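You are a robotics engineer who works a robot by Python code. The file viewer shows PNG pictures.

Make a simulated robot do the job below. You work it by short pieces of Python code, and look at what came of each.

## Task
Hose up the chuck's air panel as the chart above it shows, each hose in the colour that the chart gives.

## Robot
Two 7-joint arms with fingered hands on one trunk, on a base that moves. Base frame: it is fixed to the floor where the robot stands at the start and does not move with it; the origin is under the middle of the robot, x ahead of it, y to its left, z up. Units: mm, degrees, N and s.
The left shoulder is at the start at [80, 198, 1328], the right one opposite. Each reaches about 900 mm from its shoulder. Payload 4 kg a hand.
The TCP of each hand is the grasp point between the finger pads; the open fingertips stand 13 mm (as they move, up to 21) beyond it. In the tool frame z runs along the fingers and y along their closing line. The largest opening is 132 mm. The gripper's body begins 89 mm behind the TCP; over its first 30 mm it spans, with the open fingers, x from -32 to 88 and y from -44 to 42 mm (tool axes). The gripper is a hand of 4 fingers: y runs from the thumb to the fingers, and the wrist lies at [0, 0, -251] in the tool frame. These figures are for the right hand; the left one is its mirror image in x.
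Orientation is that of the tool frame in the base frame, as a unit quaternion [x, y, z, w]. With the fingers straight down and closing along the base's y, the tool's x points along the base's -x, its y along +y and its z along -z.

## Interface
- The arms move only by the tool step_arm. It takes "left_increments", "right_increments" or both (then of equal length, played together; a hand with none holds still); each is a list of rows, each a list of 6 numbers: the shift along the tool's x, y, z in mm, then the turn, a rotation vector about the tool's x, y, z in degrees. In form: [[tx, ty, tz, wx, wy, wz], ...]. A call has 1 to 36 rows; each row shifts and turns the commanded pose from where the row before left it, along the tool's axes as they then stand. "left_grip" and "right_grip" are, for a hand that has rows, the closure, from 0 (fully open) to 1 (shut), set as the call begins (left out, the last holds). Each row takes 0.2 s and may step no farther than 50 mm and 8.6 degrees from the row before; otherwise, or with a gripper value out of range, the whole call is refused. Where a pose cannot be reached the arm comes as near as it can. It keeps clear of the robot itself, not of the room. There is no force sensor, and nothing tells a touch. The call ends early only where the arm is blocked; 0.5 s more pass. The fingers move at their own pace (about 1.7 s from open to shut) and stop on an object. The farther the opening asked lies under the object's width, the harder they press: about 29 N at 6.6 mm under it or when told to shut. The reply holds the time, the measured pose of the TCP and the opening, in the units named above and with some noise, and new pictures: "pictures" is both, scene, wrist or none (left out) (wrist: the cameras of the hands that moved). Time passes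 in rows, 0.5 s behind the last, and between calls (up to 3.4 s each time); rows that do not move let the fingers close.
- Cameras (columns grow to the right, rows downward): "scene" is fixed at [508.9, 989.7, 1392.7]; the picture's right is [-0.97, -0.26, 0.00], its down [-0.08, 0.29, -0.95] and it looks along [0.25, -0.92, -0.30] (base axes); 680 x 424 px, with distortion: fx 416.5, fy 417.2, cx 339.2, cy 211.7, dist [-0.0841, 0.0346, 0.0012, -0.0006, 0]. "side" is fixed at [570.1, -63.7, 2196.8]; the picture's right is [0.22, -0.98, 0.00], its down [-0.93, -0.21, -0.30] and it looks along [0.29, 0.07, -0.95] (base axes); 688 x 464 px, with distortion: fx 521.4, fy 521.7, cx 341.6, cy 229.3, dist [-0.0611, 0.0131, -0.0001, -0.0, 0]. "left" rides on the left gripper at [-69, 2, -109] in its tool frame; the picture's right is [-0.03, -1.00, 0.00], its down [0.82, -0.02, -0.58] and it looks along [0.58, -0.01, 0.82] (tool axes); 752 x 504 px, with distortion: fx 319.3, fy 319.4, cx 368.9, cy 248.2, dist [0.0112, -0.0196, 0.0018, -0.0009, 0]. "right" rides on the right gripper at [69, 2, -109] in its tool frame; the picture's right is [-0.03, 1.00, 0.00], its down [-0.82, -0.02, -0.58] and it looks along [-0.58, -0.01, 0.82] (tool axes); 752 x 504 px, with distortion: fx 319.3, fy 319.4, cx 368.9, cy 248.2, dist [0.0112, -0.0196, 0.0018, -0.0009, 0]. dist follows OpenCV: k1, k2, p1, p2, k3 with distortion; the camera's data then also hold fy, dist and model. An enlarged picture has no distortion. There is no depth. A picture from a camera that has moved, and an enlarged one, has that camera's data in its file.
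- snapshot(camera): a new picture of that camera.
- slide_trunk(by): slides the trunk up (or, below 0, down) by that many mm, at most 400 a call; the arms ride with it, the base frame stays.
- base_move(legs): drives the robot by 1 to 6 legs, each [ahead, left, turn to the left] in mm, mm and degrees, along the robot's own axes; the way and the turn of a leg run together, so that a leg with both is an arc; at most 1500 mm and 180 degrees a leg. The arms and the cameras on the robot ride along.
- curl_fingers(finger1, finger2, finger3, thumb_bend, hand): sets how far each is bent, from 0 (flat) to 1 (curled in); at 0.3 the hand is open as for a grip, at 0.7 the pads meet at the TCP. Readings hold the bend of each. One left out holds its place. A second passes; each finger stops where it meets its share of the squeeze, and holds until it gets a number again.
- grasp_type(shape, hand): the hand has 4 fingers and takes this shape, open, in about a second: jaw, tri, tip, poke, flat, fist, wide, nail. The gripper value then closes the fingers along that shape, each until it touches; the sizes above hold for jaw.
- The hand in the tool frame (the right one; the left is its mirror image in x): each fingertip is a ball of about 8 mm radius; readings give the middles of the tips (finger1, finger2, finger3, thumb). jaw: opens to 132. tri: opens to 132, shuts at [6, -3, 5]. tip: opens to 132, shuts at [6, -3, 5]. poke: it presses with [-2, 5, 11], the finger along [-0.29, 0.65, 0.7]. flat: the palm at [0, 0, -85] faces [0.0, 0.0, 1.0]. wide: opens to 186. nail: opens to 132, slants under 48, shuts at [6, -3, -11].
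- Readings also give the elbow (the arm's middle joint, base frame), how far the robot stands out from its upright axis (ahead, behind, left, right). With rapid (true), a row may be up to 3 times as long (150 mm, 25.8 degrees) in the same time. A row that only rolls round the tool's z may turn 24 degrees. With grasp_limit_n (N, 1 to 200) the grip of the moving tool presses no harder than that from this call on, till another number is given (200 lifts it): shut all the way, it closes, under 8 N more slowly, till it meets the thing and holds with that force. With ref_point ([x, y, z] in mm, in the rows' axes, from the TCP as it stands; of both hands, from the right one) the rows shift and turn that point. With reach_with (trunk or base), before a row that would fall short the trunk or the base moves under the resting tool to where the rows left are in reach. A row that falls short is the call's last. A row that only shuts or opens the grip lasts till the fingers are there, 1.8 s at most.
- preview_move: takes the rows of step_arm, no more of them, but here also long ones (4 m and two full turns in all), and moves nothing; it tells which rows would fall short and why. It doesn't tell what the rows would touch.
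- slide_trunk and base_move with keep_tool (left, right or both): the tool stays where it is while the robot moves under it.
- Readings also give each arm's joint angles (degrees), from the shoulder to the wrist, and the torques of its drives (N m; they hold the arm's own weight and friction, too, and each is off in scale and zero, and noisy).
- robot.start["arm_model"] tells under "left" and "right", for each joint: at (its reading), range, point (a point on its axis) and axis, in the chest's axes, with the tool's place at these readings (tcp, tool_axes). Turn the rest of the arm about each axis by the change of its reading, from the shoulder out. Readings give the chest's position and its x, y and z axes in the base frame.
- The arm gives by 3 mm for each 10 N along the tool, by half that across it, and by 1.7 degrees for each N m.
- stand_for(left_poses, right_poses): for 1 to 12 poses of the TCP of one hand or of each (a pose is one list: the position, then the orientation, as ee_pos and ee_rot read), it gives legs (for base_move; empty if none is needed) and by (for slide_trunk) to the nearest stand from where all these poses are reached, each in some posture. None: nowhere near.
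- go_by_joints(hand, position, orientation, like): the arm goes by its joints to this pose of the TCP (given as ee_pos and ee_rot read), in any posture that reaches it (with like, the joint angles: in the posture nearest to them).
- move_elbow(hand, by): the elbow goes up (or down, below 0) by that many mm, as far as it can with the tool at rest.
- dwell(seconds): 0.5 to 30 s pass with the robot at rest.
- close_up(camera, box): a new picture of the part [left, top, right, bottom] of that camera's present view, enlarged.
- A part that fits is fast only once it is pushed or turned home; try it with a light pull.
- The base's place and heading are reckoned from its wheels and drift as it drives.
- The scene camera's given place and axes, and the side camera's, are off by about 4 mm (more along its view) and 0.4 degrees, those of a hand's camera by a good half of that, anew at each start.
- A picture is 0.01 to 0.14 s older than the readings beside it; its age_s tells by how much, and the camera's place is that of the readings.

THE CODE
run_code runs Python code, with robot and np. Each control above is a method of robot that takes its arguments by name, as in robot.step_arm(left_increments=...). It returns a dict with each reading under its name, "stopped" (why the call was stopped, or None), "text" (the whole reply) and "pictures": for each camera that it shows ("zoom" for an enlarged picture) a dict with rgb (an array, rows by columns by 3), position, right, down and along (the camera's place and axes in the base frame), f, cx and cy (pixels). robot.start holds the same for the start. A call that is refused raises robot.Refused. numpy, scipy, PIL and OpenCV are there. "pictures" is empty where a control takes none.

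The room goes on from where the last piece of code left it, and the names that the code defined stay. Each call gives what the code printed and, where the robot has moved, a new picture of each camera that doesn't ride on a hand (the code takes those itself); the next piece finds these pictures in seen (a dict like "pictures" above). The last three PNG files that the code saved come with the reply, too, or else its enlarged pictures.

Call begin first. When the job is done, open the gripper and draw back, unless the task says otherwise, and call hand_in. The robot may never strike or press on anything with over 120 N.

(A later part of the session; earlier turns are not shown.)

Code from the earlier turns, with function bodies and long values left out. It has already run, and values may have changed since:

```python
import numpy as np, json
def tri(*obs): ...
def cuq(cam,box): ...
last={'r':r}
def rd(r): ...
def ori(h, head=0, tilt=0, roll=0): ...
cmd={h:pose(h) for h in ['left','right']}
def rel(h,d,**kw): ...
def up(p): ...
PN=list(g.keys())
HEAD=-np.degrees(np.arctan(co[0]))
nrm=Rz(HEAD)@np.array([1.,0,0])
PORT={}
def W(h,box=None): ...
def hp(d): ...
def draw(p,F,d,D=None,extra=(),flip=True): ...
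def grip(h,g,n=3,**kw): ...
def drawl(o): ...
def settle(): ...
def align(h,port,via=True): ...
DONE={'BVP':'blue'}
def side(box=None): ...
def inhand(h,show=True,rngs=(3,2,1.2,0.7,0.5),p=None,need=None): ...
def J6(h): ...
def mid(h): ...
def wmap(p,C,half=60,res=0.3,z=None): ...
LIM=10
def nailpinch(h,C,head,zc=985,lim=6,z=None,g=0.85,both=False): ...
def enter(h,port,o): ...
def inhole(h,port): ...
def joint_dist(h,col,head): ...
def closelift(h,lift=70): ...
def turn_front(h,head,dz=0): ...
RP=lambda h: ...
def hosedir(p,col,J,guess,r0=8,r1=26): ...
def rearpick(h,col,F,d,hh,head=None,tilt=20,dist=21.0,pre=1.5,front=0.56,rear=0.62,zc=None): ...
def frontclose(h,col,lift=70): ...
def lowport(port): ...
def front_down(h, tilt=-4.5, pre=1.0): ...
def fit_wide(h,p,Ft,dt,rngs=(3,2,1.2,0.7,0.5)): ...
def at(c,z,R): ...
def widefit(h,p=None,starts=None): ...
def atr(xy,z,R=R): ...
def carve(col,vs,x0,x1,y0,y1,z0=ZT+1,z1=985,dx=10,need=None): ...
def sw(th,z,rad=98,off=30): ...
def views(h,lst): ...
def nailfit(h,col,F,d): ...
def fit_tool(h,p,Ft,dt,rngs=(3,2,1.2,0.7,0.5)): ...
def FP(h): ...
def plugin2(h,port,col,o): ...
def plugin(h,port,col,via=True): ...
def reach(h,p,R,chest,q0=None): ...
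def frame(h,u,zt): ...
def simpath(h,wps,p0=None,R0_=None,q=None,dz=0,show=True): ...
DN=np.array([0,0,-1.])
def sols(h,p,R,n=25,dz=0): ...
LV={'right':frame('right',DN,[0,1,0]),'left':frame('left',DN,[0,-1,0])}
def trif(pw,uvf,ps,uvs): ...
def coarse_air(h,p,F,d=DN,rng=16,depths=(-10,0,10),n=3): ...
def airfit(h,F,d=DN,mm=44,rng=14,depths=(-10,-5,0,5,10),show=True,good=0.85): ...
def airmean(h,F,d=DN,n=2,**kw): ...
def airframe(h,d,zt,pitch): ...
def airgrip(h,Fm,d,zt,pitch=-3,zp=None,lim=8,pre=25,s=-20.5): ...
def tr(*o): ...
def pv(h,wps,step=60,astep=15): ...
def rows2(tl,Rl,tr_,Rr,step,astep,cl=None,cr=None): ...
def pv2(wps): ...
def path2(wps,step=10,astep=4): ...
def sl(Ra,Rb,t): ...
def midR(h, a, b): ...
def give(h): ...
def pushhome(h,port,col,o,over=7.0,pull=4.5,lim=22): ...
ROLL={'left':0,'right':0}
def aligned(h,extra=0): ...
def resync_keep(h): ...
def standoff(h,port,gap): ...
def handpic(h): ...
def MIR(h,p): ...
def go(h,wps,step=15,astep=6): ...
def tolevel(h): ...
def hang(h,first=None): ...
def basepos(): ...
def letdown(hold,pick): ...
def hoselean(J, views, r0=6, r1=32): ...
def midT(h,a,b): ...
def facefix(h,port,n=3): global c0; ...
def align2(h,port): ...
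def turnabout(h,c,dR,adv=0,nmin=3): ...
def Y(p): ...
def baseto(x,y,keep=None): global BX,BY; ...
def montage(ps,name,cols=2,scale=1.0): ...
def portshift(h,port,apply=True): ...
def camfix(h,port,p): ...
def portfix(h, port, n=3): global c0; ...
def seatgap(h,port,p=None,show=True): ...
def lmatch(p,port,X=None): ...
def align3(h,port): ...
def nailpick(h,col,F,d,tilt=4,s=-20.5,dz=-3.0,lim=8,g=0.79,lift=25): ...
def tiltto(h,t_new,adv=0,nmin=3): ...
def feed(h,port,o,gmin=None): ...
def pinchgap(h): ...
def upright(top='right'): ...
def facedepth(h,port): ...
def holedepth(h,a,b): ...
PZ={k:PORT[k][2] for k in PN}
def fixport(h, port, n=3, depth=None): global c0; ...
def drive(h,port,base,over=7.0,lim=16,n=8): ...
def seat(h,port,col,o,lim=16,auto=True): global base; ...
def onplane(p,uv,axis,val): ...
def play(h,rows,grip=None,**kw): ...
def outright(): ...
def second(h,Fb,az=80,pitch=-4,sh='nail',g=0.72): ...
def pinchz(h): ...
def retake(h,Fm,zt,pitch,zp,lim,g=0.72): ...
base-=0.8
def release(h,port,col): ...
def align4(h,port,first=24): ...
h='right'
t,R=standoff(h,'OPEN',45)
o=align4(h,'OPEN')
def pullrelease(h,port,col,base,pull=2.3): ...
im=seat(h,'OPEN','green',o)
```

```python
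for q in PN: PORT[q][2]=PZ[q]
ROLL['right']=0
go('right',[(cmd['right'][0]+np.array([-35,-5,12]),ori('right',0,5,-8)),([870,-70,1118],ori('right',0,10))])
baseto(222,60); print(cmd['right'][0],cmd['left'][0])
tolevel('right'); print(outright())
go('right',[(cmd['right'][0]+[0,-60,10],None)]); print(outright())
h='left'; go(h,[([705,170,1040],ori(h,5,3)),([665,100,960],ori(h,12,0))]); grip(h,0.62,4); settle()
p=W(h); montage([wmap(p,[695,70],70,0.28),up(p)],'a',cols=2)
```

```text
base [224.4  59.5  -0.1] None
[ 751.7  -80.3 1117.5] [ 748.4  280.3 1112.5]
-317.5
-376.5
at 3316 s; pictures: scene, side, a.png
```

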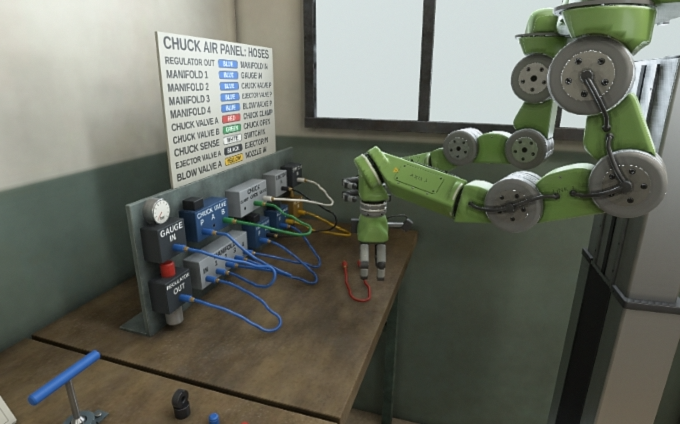

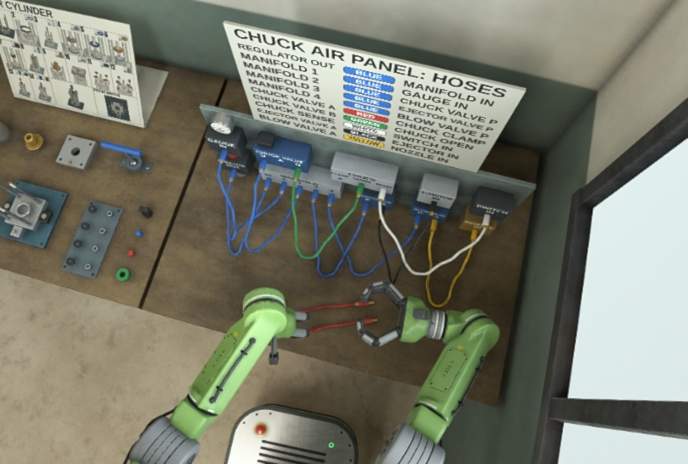

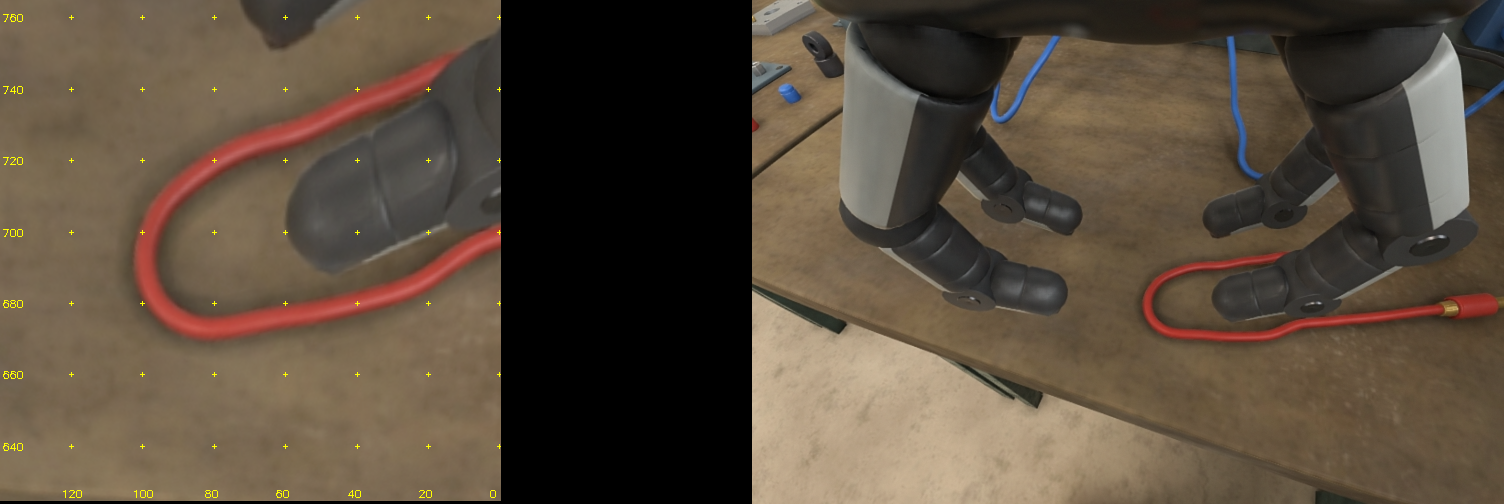

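```python
ims=nailpinch(h,[688.5,98],10,zc=950,lim=8,g=0.86)
if pinchgap(h)>13:
    go(h,[([685,130,960],ori(h,0,0)),([708,175,1040],ori(h,-28,12)),([722,200,1120],ori(h,-60,31)),(MIR(h,[850,140,1180]),ori(h,-83,46)),(MIR(h,[850,110,1215]),ori(h,-90,52))],step=8,astep=4)
    go('right',[(MIR('right',[845,70,1095]),LV['right'])]); rd(robot.dwell(seconds=25)); print(pinchgap(h))
PD=side([220,250,340,340]); PW=W('right'); PS=cuq('scene',[290,200,410,290])
montage([PD['rgb'],PW['rgb'],PS['rgb']],'a',cols=3)
```

```text
pinch gaps front 16.1 rear 11.0
16.1
at 3364 s; pictures: scene, side, a.png
```

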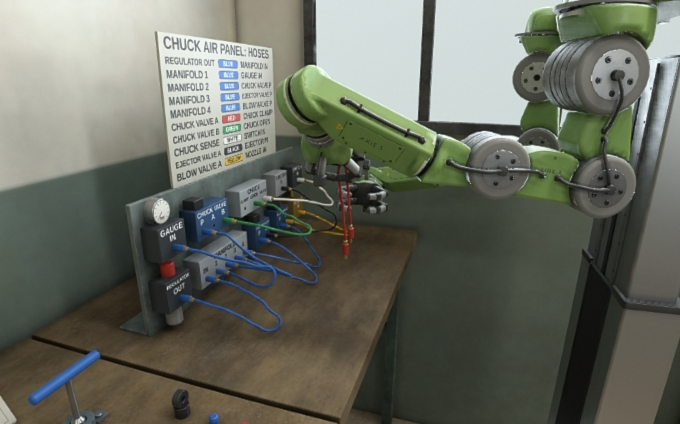

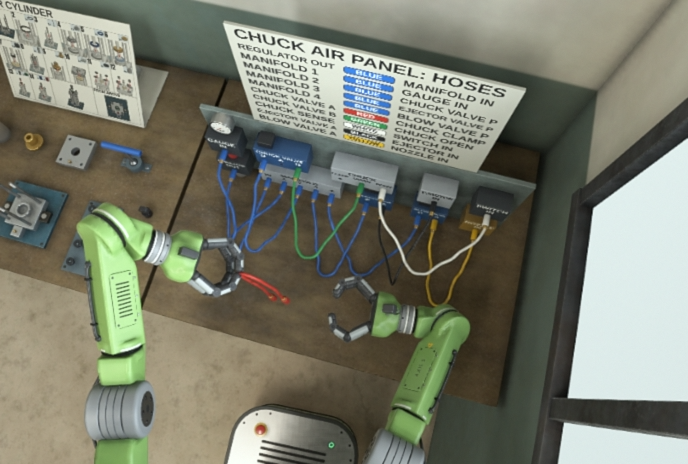

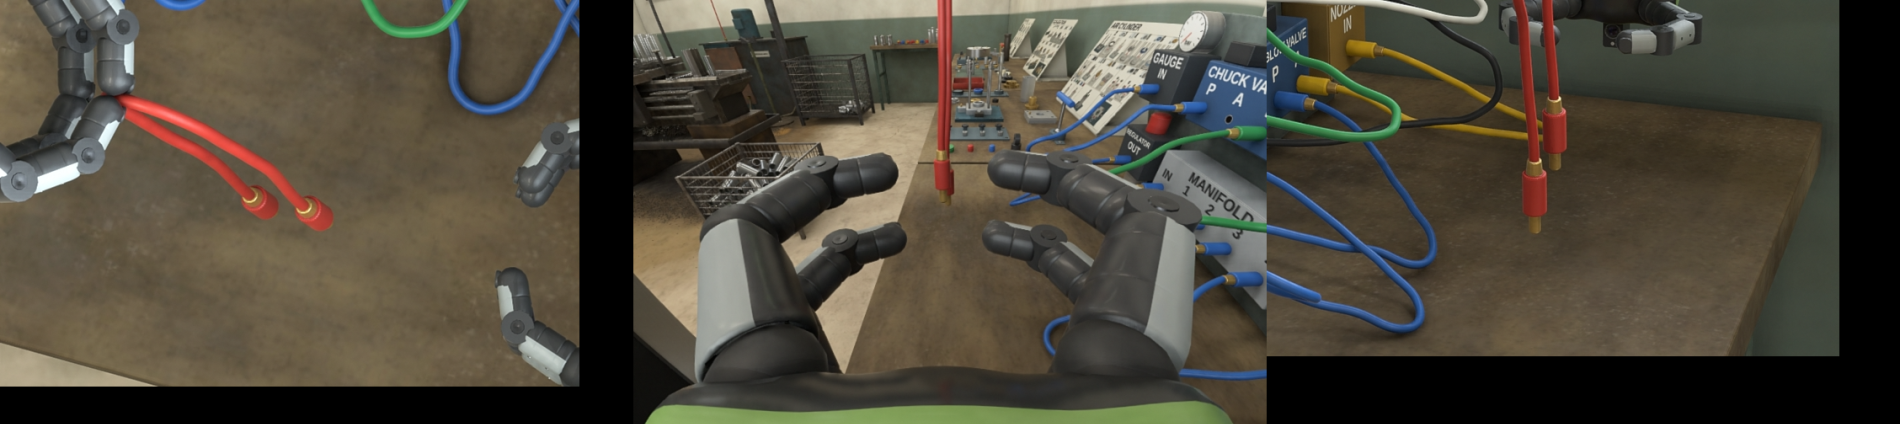

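```python
k=0.842; F,err=tri((PS,((1555-1266.7)/k,152/k)),(PD,(320/k,220/k))); print(F,err); F=F+[4,-10,-2]
h='right'; go(h,[(F+np.array([0,-65,38.5]),LV[h])]); rd(robot.dwell(seconds=4))
Fm,d,e,p=airmean(h,F,DN,rng=10,depths=(-10,-5,0,5,10)); im0=draw(p,Fm,d,flip=False)
if np.linalg.norm(Fm-F)>12: montage([im0],'a'); raise RuntimeError('check')
im=airgrip(h,Fm,d,[0,1,0],pitch=-6,zp=-10.0); print(pinchz(h)); montage([im,mid(h)],'a',cols=2)
```

```text
[ 721.11   96.59 1041.33] [0.1 0.1]
 air [ 721.4    87.39 1038.26] [ 0.01 -0.18 -0.98] in tool [39.86 -3.76 67.43] inl 1.0
 air [ 721.37   87.37 1038.32] [ 0.01 -0.17 -0.98] in tool [39.81 -3.8  67.4 ] inl 1.0
 air [ 720.86   87.34 1039.64] [ 0.01 -0.16 -0.99] in tool [39.    1.12 18.27] inl 0.98
 air [ 720.54   87.44 1039.7 ] [ 0.01 -0.16 -0.99] in tool [39.    0.55 18.53] inl 0.98
 air [ 719.83   89.11 1038.58] [ 0.01 -0.16 -0.99] in tool [38.39 -0.27 -7.55] inl 0.97
 air [ 719.86   89.18 1038.52] [ 0.01 -0.16 -0.99] in tool [38.43 -0.25 -7.46] inl 0.95
 in tool [38.75  0.84 -8.58] yaw,pitch [ 2.19 -2.96] inl 0.81
 tips [  8.2 -10.1  13.1 -11.6 -11.1 -10.5  -9.4 -10.6]
-9.655762518534807
at 3379 s; pictures: scene, side, a.png
```

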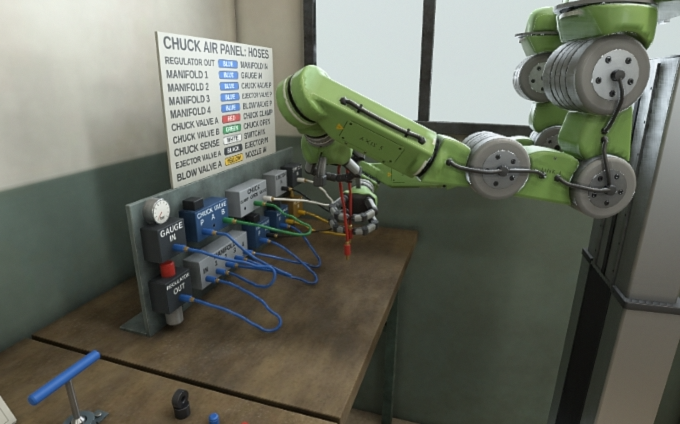

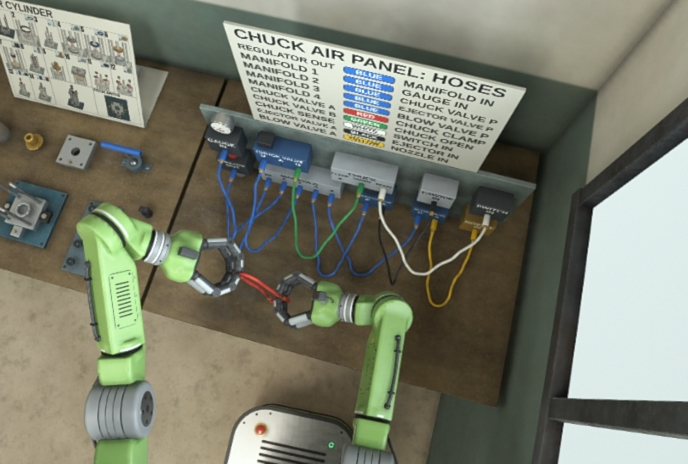

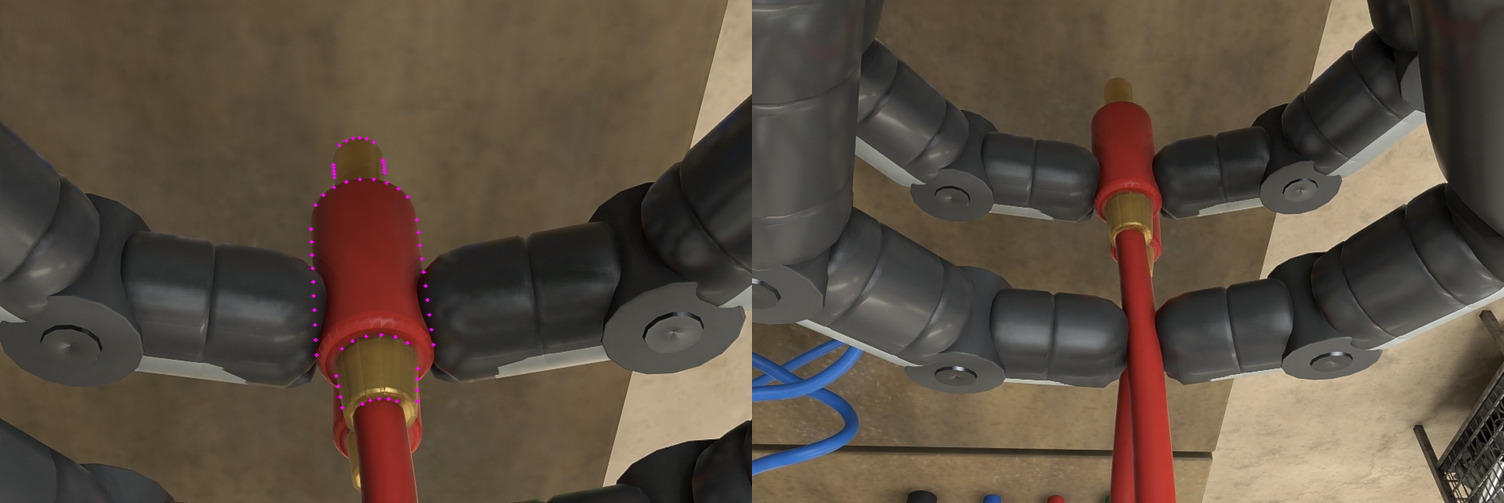

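```python
letdown('left','right')
go('right',[(MIR('right',[905,25,1240]),midR('right',28,0))],step=8,astep=4); rd(robot.dwell(seconds=15)); inhand('right')
PS=cuq('scene',[280,130,460,310]); PD=side([220,220,400,360])
montage([PS['rgb'],PD['rgb']],'a',cols=2)
```

```text
in tool [39.53  0.61 -7.44] yaw,pitch [ 1.32 -4.11] inl 0.78
 in tool [38.69  0.52 -8.33] yaw,pitch [ 0.96 -3.83] inl 0.75
at 3421 s; pictures: scene, side, a.png
```

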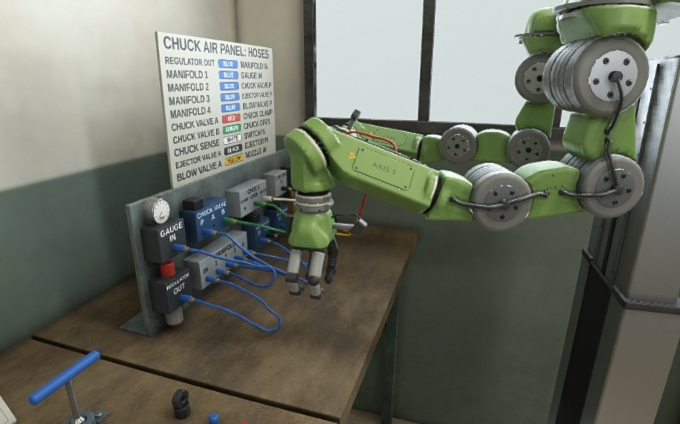

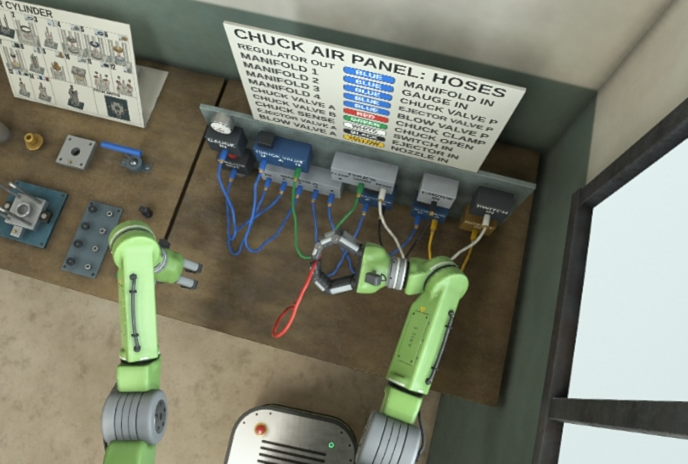

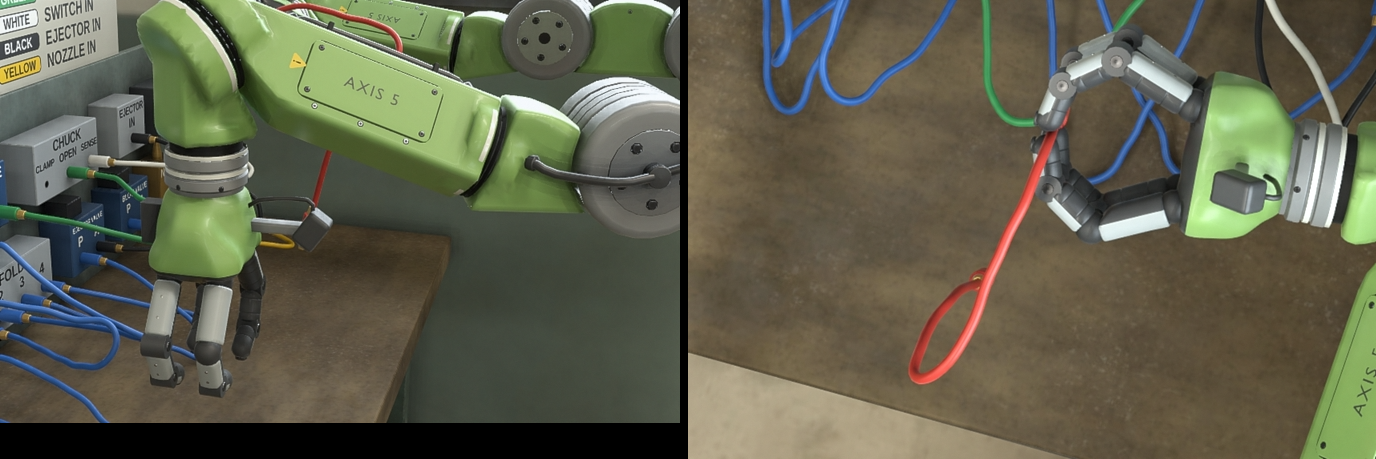

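```python
Fb,err=tri((PS,(310,243)),(PD,(295,274))); print(Fb,err)
Fb=Fb+[2,-9,-3]; h='left'
Fm,d,zt,p=second(h,Fb,sh='jaw',g=0.75); im0=draw(p,Fm,d,flip=False)
im=airgrip(h,Fm,d,zt,pitch=-15,zp=3.6,pre=0,lim=LIM); print('pinch z',pinchz(h),pinchgap(h)); montage([im0,im,mid(h)],'a',cols=3)
```

```text
[ 713.54   76.26 1048.12] [4.8 4.8]
 air [ 714.28   66.04 1047.35] [ 0.25  0.02 -0.97] in tool [30.17 -1.09 57.67] inl 1.0
 air [ 714.28   66.12 1047.4 ] [ 0.25  0.02 -0.97] in tool [30.13 -1.08 57.58] inl 1.0
 air [ 713.99   66.2  1046.75] [ 0.25  0.01 -0.97] in tool [37.49  1.58  7.18] inl 0.92
 air [ 714.     66.09 1046.61] [ 0.25  0.01 -0.97] in tool [37.46  1.49  7.37] inl 0.92
 in tool [39.29  2.65  7.24] yaw,pitch [  0.53 -14.67] inl 0.84
 tips [  4.    3.7  11.7   5.2 -11.3   4.6  -7.2   4.3]
pinch z 1.6601527516471588 23.0
at 3447 s; pictures: scene, side, a.png
```

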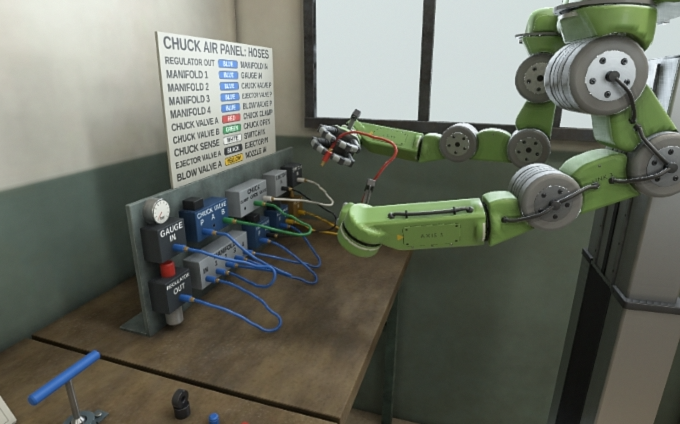

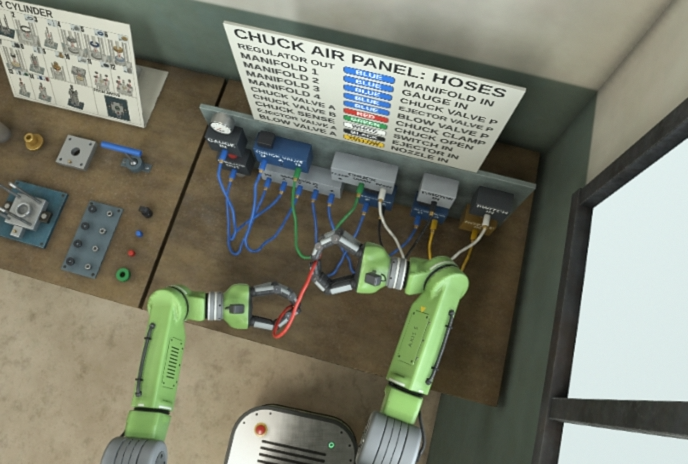

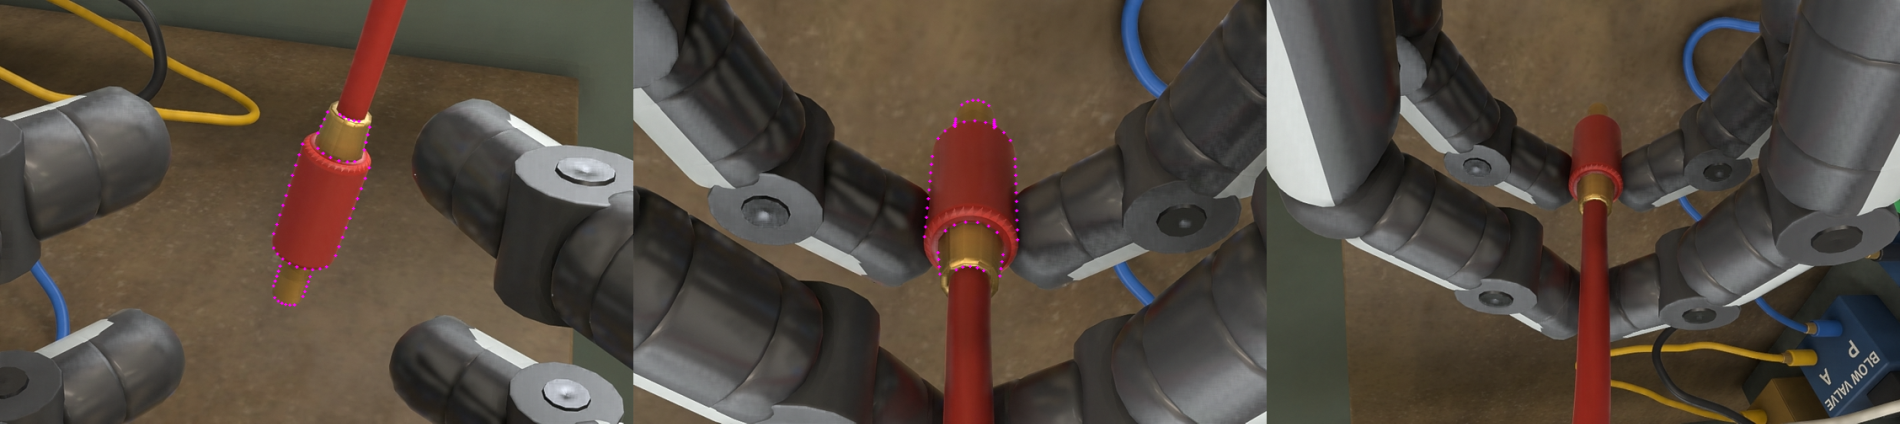

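```python
grip(h,0.88,3); grip(h,0.72,4,grasp_limit_n=200); rd(robot.dwell(seconds=15))
Fm,d,e,p=airmean(h,Fm,d,rng=10,depths=(-5,0,5))
im=airgrip(h,Fm,d,zt,pitch=-15,zp=4.5,pre=0,lim=LIM); print('pinch z',pinchz(h),pinchgap(h)); montage([im,mid(h)],'a',cols=2)
```

```text
air [ 713.55   66.87 1046.2 ] [ 0.25  0.01 -0.97] in tool [38.22 -0.5   8.49] inl 0.92
 air [ 713.59   66.74 1046.  ] [ 0.25  0.01 -0.97] in tool [38.38 -0.55  8.67] inl 0.91
 air [ 714.04   66.22 1046.01] [ 0.25  0.01 -0.97] in tool [36.1   1.82  8.64] inl 0.92
 air [ 714.08   66.3  1046.25] [ 0.25  0.01 -0.97] in tool [36.    1.91  8.54] inl 0.91
 in tool [37.74  0.98  9.21] yaw,pitch [ -0.53 -15.87] inl 0.73
 tips [  5.9   4.9  11.1   4.6 -13.2   5.2  -4.9   5. ]
pinch z 3.5975412035112253 24.299999999999997
at 3471 s; pictures: scene, side, a.png
```

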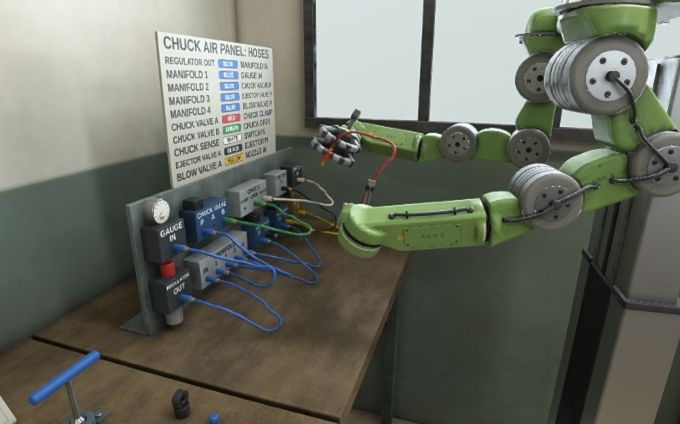

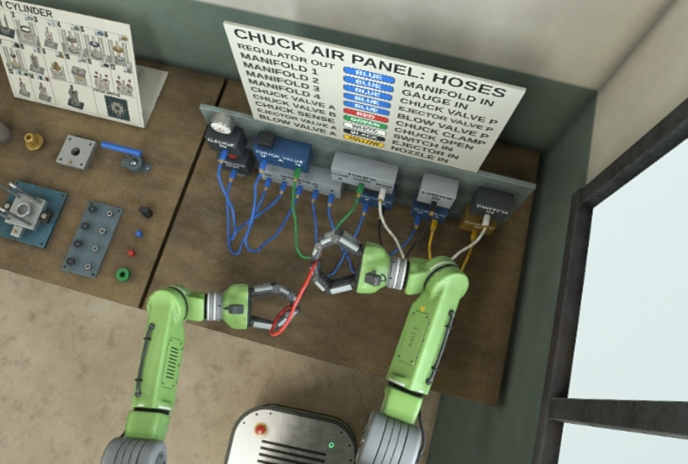

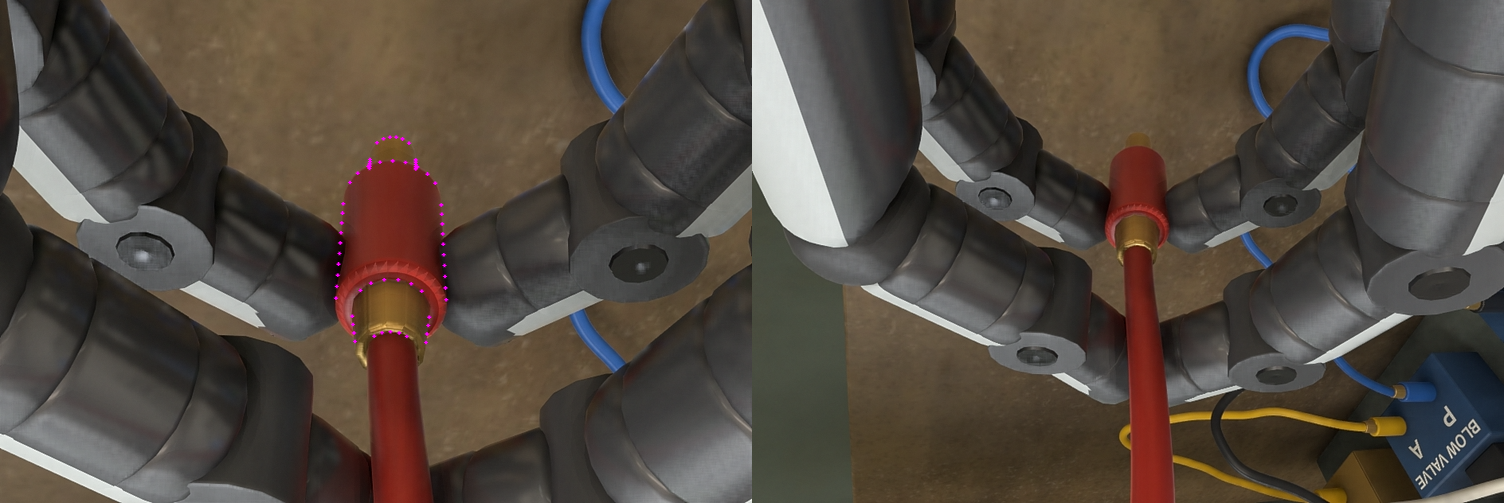

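```python
ims=upright('right'); print('pinch z',pinchz('left'),pinchgap('left'))
if pinchgap('left')<22: montage(ims,'a'); raise RuntimeError('lost')
wps=[([800,170,1095],ori('left',HEAD,15),[795,-30,1090],ori('right',HEAD,6))]
if not pv2(wps): raise RuntimeError('pv')
path2(wps); baseto(325,90,keep='both'); h='left'; inhand(h); t,R=standoff(h,'CVA',48)
wps=[(t+[-10,0,20],R,[830,-35,1088],ori('right',HEAD-8,6))]
if not pv2(wps): raise RuntimeError('pv')
path2(wps); settle(); inhand(h); print('pinch z',pinchz(h),pinchgap(h)); portshift(h,'CVA')
montage([up(W(h)),up(W('right'))],'a',cols=2)
```

```text
in tool [38.13  0.97  9.72] yaw,pitch [ -0.61 -17.15] inl 0.7
 in tool [38.62  0.59 -7.98] yaw,pitch [ 1.18 -4.78] inl 0.78
 in tool [37.58  0.94  8.66] yaw,pitch [ -0.56 -17.87] inl 0.64
 in tool [38.96  0.61 -7.45] yaw,pitch [ 1.35 -5.2 ] inl 0.81
 in tool [37.93  0.9   8.46] yaw,pitch [ -0.36 -16.36] inl 0.72
 in tool [39.    0.69 -7.02] yaw,pitch [ 1.65 -5.85] inl 0.8
 in tool [38.36  0.89  8.22] yaw,pitch [ -0.22 -14.9 ] inl 0.78
 in tool [38.84  0.85 -6.66] yaw,pitch [ 2.21 -6.02] inl 0.75
pinch z 2.807571829860575 24.299999999999997
base [321.1  89.6  -0.3] None
 in tool [38.49  0.93  8.23] yaw,pitch [ -0.1 -14.7] inl 0.8
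 in tool [38.08  0.93  7.66] yaw,pitch [ -0.22 -14.45] inl 0.83
pinch z 2.4898267578425504 24.299999999999997
 port shift lat -0.8 up 1.2 match 0.95
at 3491 s; pictures: scene, side, a.png
```

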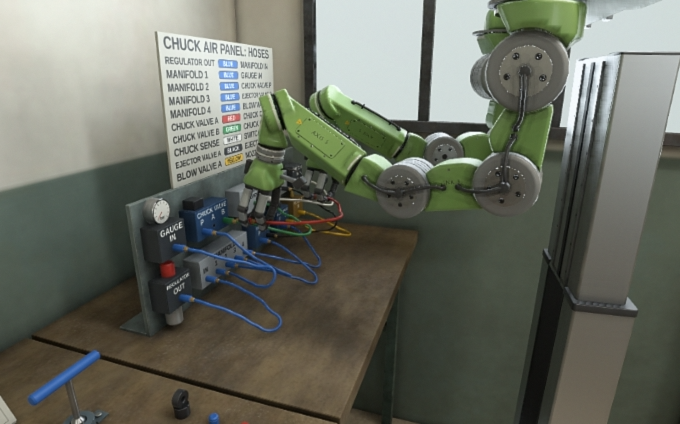

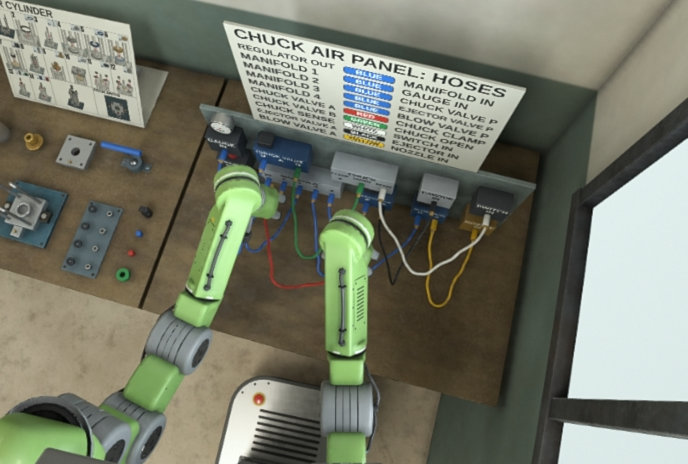

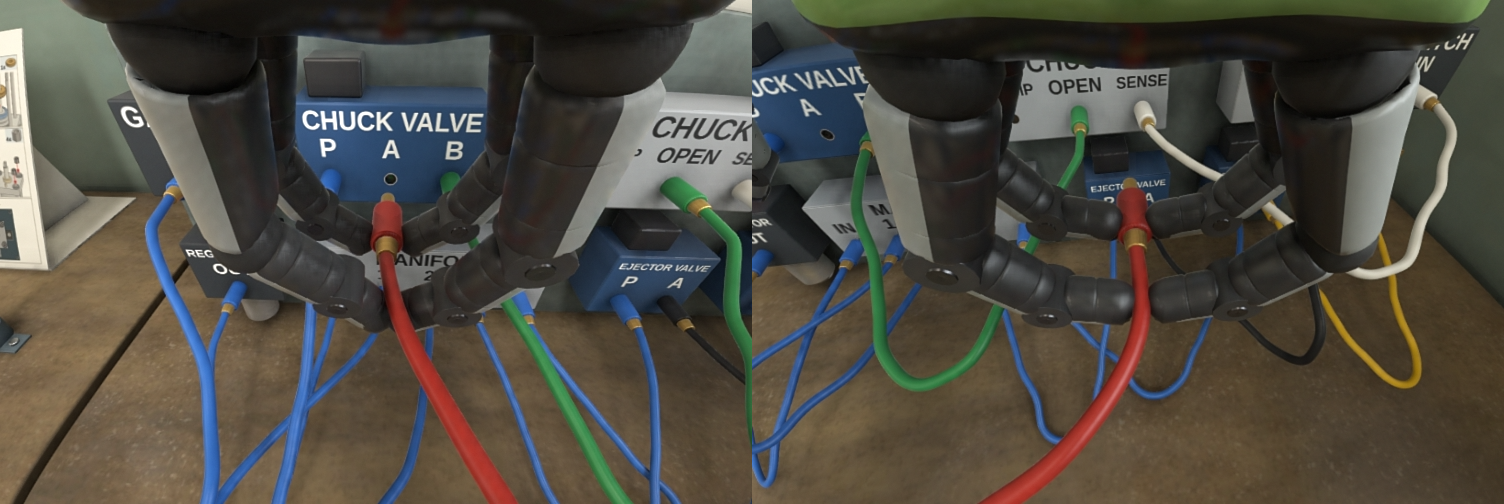

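```python
t,R=standoff(h,'CVA',22)
wps=[(t,R,[868,-22,1086],ori('right',HEAD-8,6))]
if not pv2(wps): raise RuntimeError('pv')
path2(wps,step=6); settle(); fixport(h,'CVA',n=2); inhand(h); print(pinchz(h),pinchgap(h))
if pinchgap(h)<22: montage([up(W(h))],'a'); raise RuntimeError('lost')
o=align(h,'CVA',via=False); im0=drawl(o)
settle(); base=give(h); j0=J6(h)
ok,c,ims=enter(h,'CVA',o); print(ok,give(h)-base,J6(h)-j0)
o=inhole(h,'CVA')
if ok and c['gap']<10.3 and abs(J6(h)-j0)<1.0:
    for k in range(3):
        g=give(h)-base; print(' feed gap %.1f give %.1f pitch %.1f inl %.2f J6 %.2f'%(o['gap'],g,hp(o['d'])[1],o['inl'],J6(h)))
        if o['gap']<5.2 or g>3.2: break
        rel(h,2.0*nrm,step=1.5); settle(); o=inhole(h,'CVA')
print(o['gap'],pinchgap(h)); montage([im0,draw(o['p'],o['F'],o['d'])],'a',cols=2)
```

```text
depth [4.38 4.26] m 0.99
 shift lat 0.3, z offset -0.8 m 0.99
 in tool [38.13  0.92  7.65] yaw,pitch [ -0.29 -14.36] inl 0.84
2.498172219231578 24.299999999999997
 look gap 13.4 lat -2.72 up -0.54 | yaw -0.2 pitch 0.2 | rim 42 sc 0.88 inl 0.80 [38.19  0.92  7.66]
 look gap 7.8 lat -1.18 up -0.41 | yaw -0.1 pitch 0.2 | rim 31 sc 0.83 inl 0.83 [38.17  0.92  7.65]
 look gap 5.5 lat 0.33 up -0.85 | yaw 0.0 pitch 0.2 | rim 25 sc 0.81 inl 0.81 [37.97  0.9   7.43]
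 look gap 4.4 lat -0.19 up 0.61 | yaw 0.2 pitch 0.3 | rim 28 sc 0.82 inl 0.83 [38.05  0.91  7.5 ]
 look gap 4.1 lat -0.05 up -0.07 | yaw 0.0 pitch 0.2 | rim 25 sc 0.81 inl 0.83 [38.07  0.91  7.5 ]
 chk gap 7.9 (5.5) lat 0.5 up -1.2 | pitch 0.3 give 0.9 J6 0.27 inl 0.59
True 2.370814292769508 0.29000000000000004
 feed gap 7.2 give 2.4 pitch 0.3 inl 0.59 J6 0.27
 feed gap 6.3 give 2.5 pitch 0.9 inl 0.59 J6 0.58
 feed gap 5.4 give 3.4 pitch 0.2 inl 0.59 J6 0.87
5.378015758470067 24.299999999999997
at 3505 s; pictures: scene, side, a.png
```

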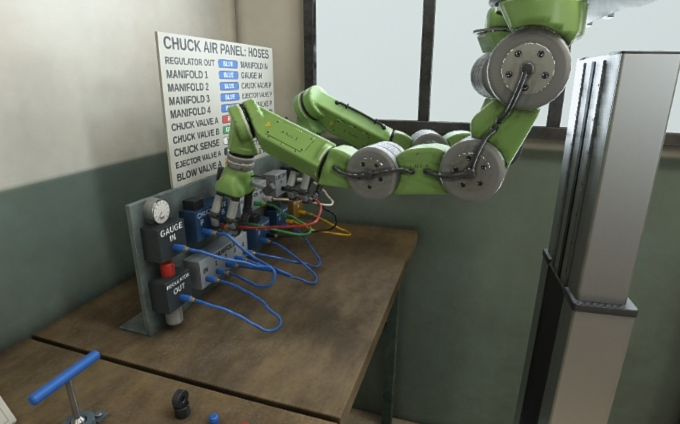

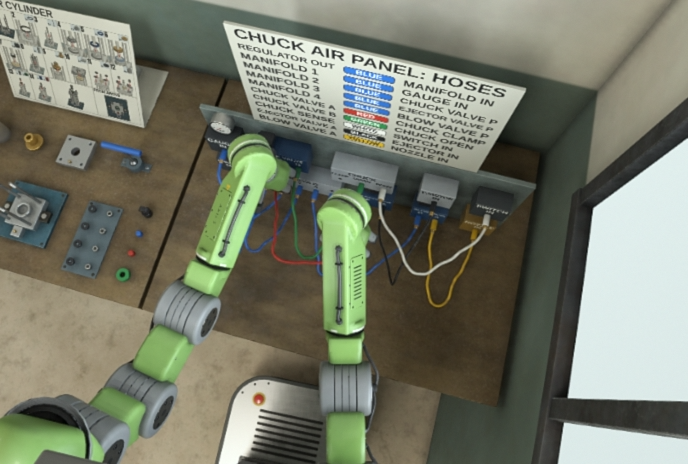

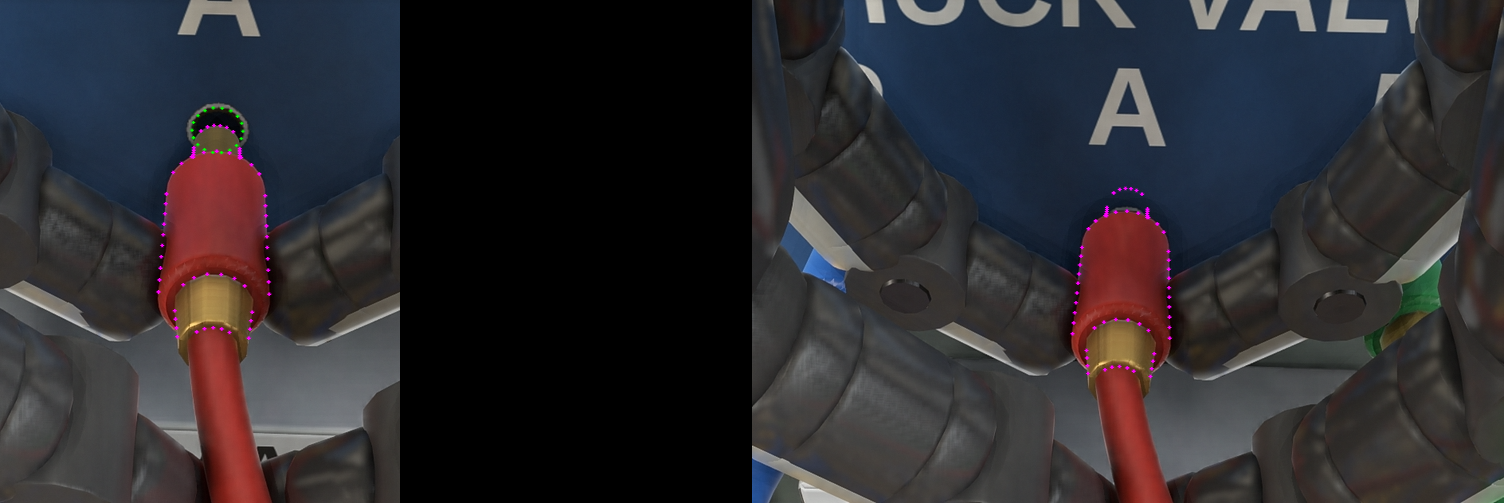

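```python
base+=0.8
o=drive(h,'CVA',base,lim=14); print(pinchgap(h))
if o['gap']>1.2: montage([draw(o['p'],o['F'],o['d'])],'a',cols=1); raise RuntimeError('not home')
im=pullrelease(h,'CVA','red',base); print(DONE.get('CVA')); montage([im,up(W(h)),mid('right')],'a',cols=3)
```

```text
gaps [ 5.32  4.44  0.44 -0.3  -0.18  0.18  0.36  0.06] give [2.6  4.87 2.71 4.85 3.62 4.29 4.87 5.13] J6 [0.93, 1.34, 1.33, 1.78, 1.7, 1.68, 1.51, 1.93] pitch [ 0.05 -0.45  0.23  0.16  0.15  0.48  0.31  0.4 ]
 now gap 0.4 [-3.61  0.17] 0.72
19.4
 pull: gap 0.07 give -0.4 J6 -0.03
 CVA seat gap 0.00 lat 0.19 | match 0.99 inl 0.75
('red', 0.0)
at 3519 s; pictures: scene, side, a.png
```

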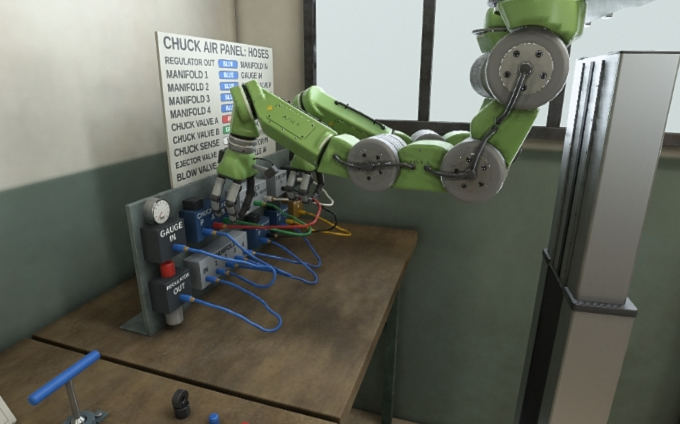

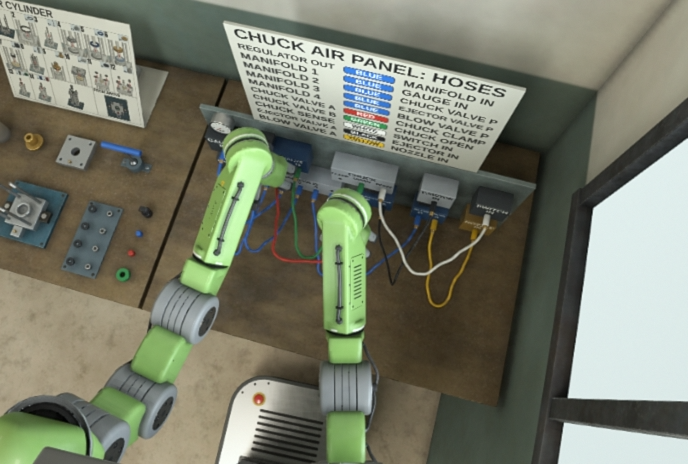

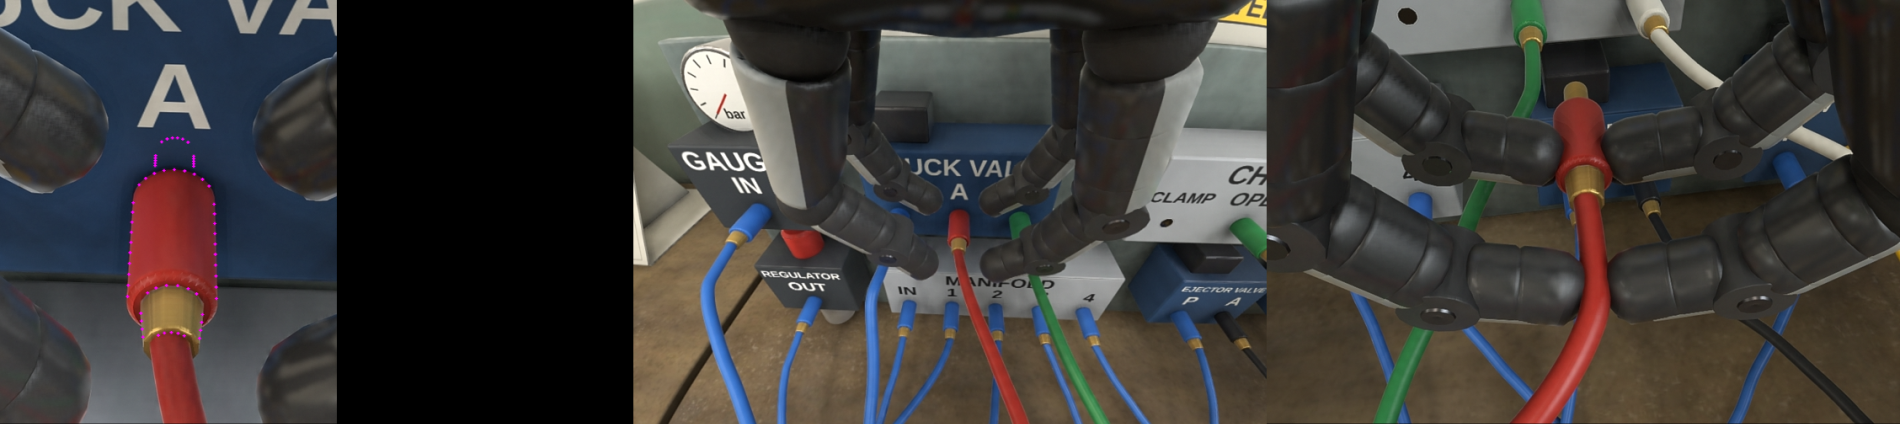

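```python
for q in PN: PORT[q][2]=PZ[q]
go('left',[(cmd['left'][0]+np.array([-30,20,10]),None),([865,320,1118],ori('left',0,12))])
h='right'; ROLL[h]=-15; inhand(h); t,R=standoff(h,'CLAMP',40)
print(reach(h,standoff(h,'CLAMP',-13)[0],R,np.array(last['r']['chest position'])))
go(h,[([885,5,1098],ori(h,HEAD-4,5,-8)),(t+[0,0,18],R)],step=8,astep=4); settle(); portshift(h,'CLAMP'); im0=up(W(h))
o=align4(h,'CLAMP',first=20); montage([im0,drawl(o),up(W(h))],'a',cols=3)
```

```text
in tool [38.25  0.72 -4.39] yaw,pitch [ 2.31 -9.03] inl 0.75
(array([ -20.08,   38.96,   34.51,   28.52,   24.78, -122.91,  -26.71]), np.float64(0.006128441425282396))
 port shift lat -0.5 up -1.8 match 0.97
 in tool [38.49  0.63 -3.79] yaw,pitch [ 2.   -8.76] inl 0.72
 in tool [38.45  0.61 -3.78] yaw,pitch [ 1.9  -8.86] inl 0.72
 depth [-4.23 -4.75 -4.96] m 0.96
 shift lat 0.0, z offset -1.8 m 0.96
 look gap 13.1 lat -0.82 up 1.93 | yaw 0.1 pitch 0.0 | rim 48 sc 0.88 inl 0.70 [38.44  0.61 -3.77]
 look gap 7.7 lat 0.13 up 0.07 | yaw 0.2 pitch 0.5 | rim 33 sc 0.85 inl 0.72 [38.84  0.61 -3.47]
 look gap 5.4 lat 0.35 up -0.62 | yaw 0.2 pitch 0.3 | rim 28 sc 0.82 inl 0.70 [38.87  0.62 -3.45]
at 3532 s; pictures: scene, side, a.png
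```

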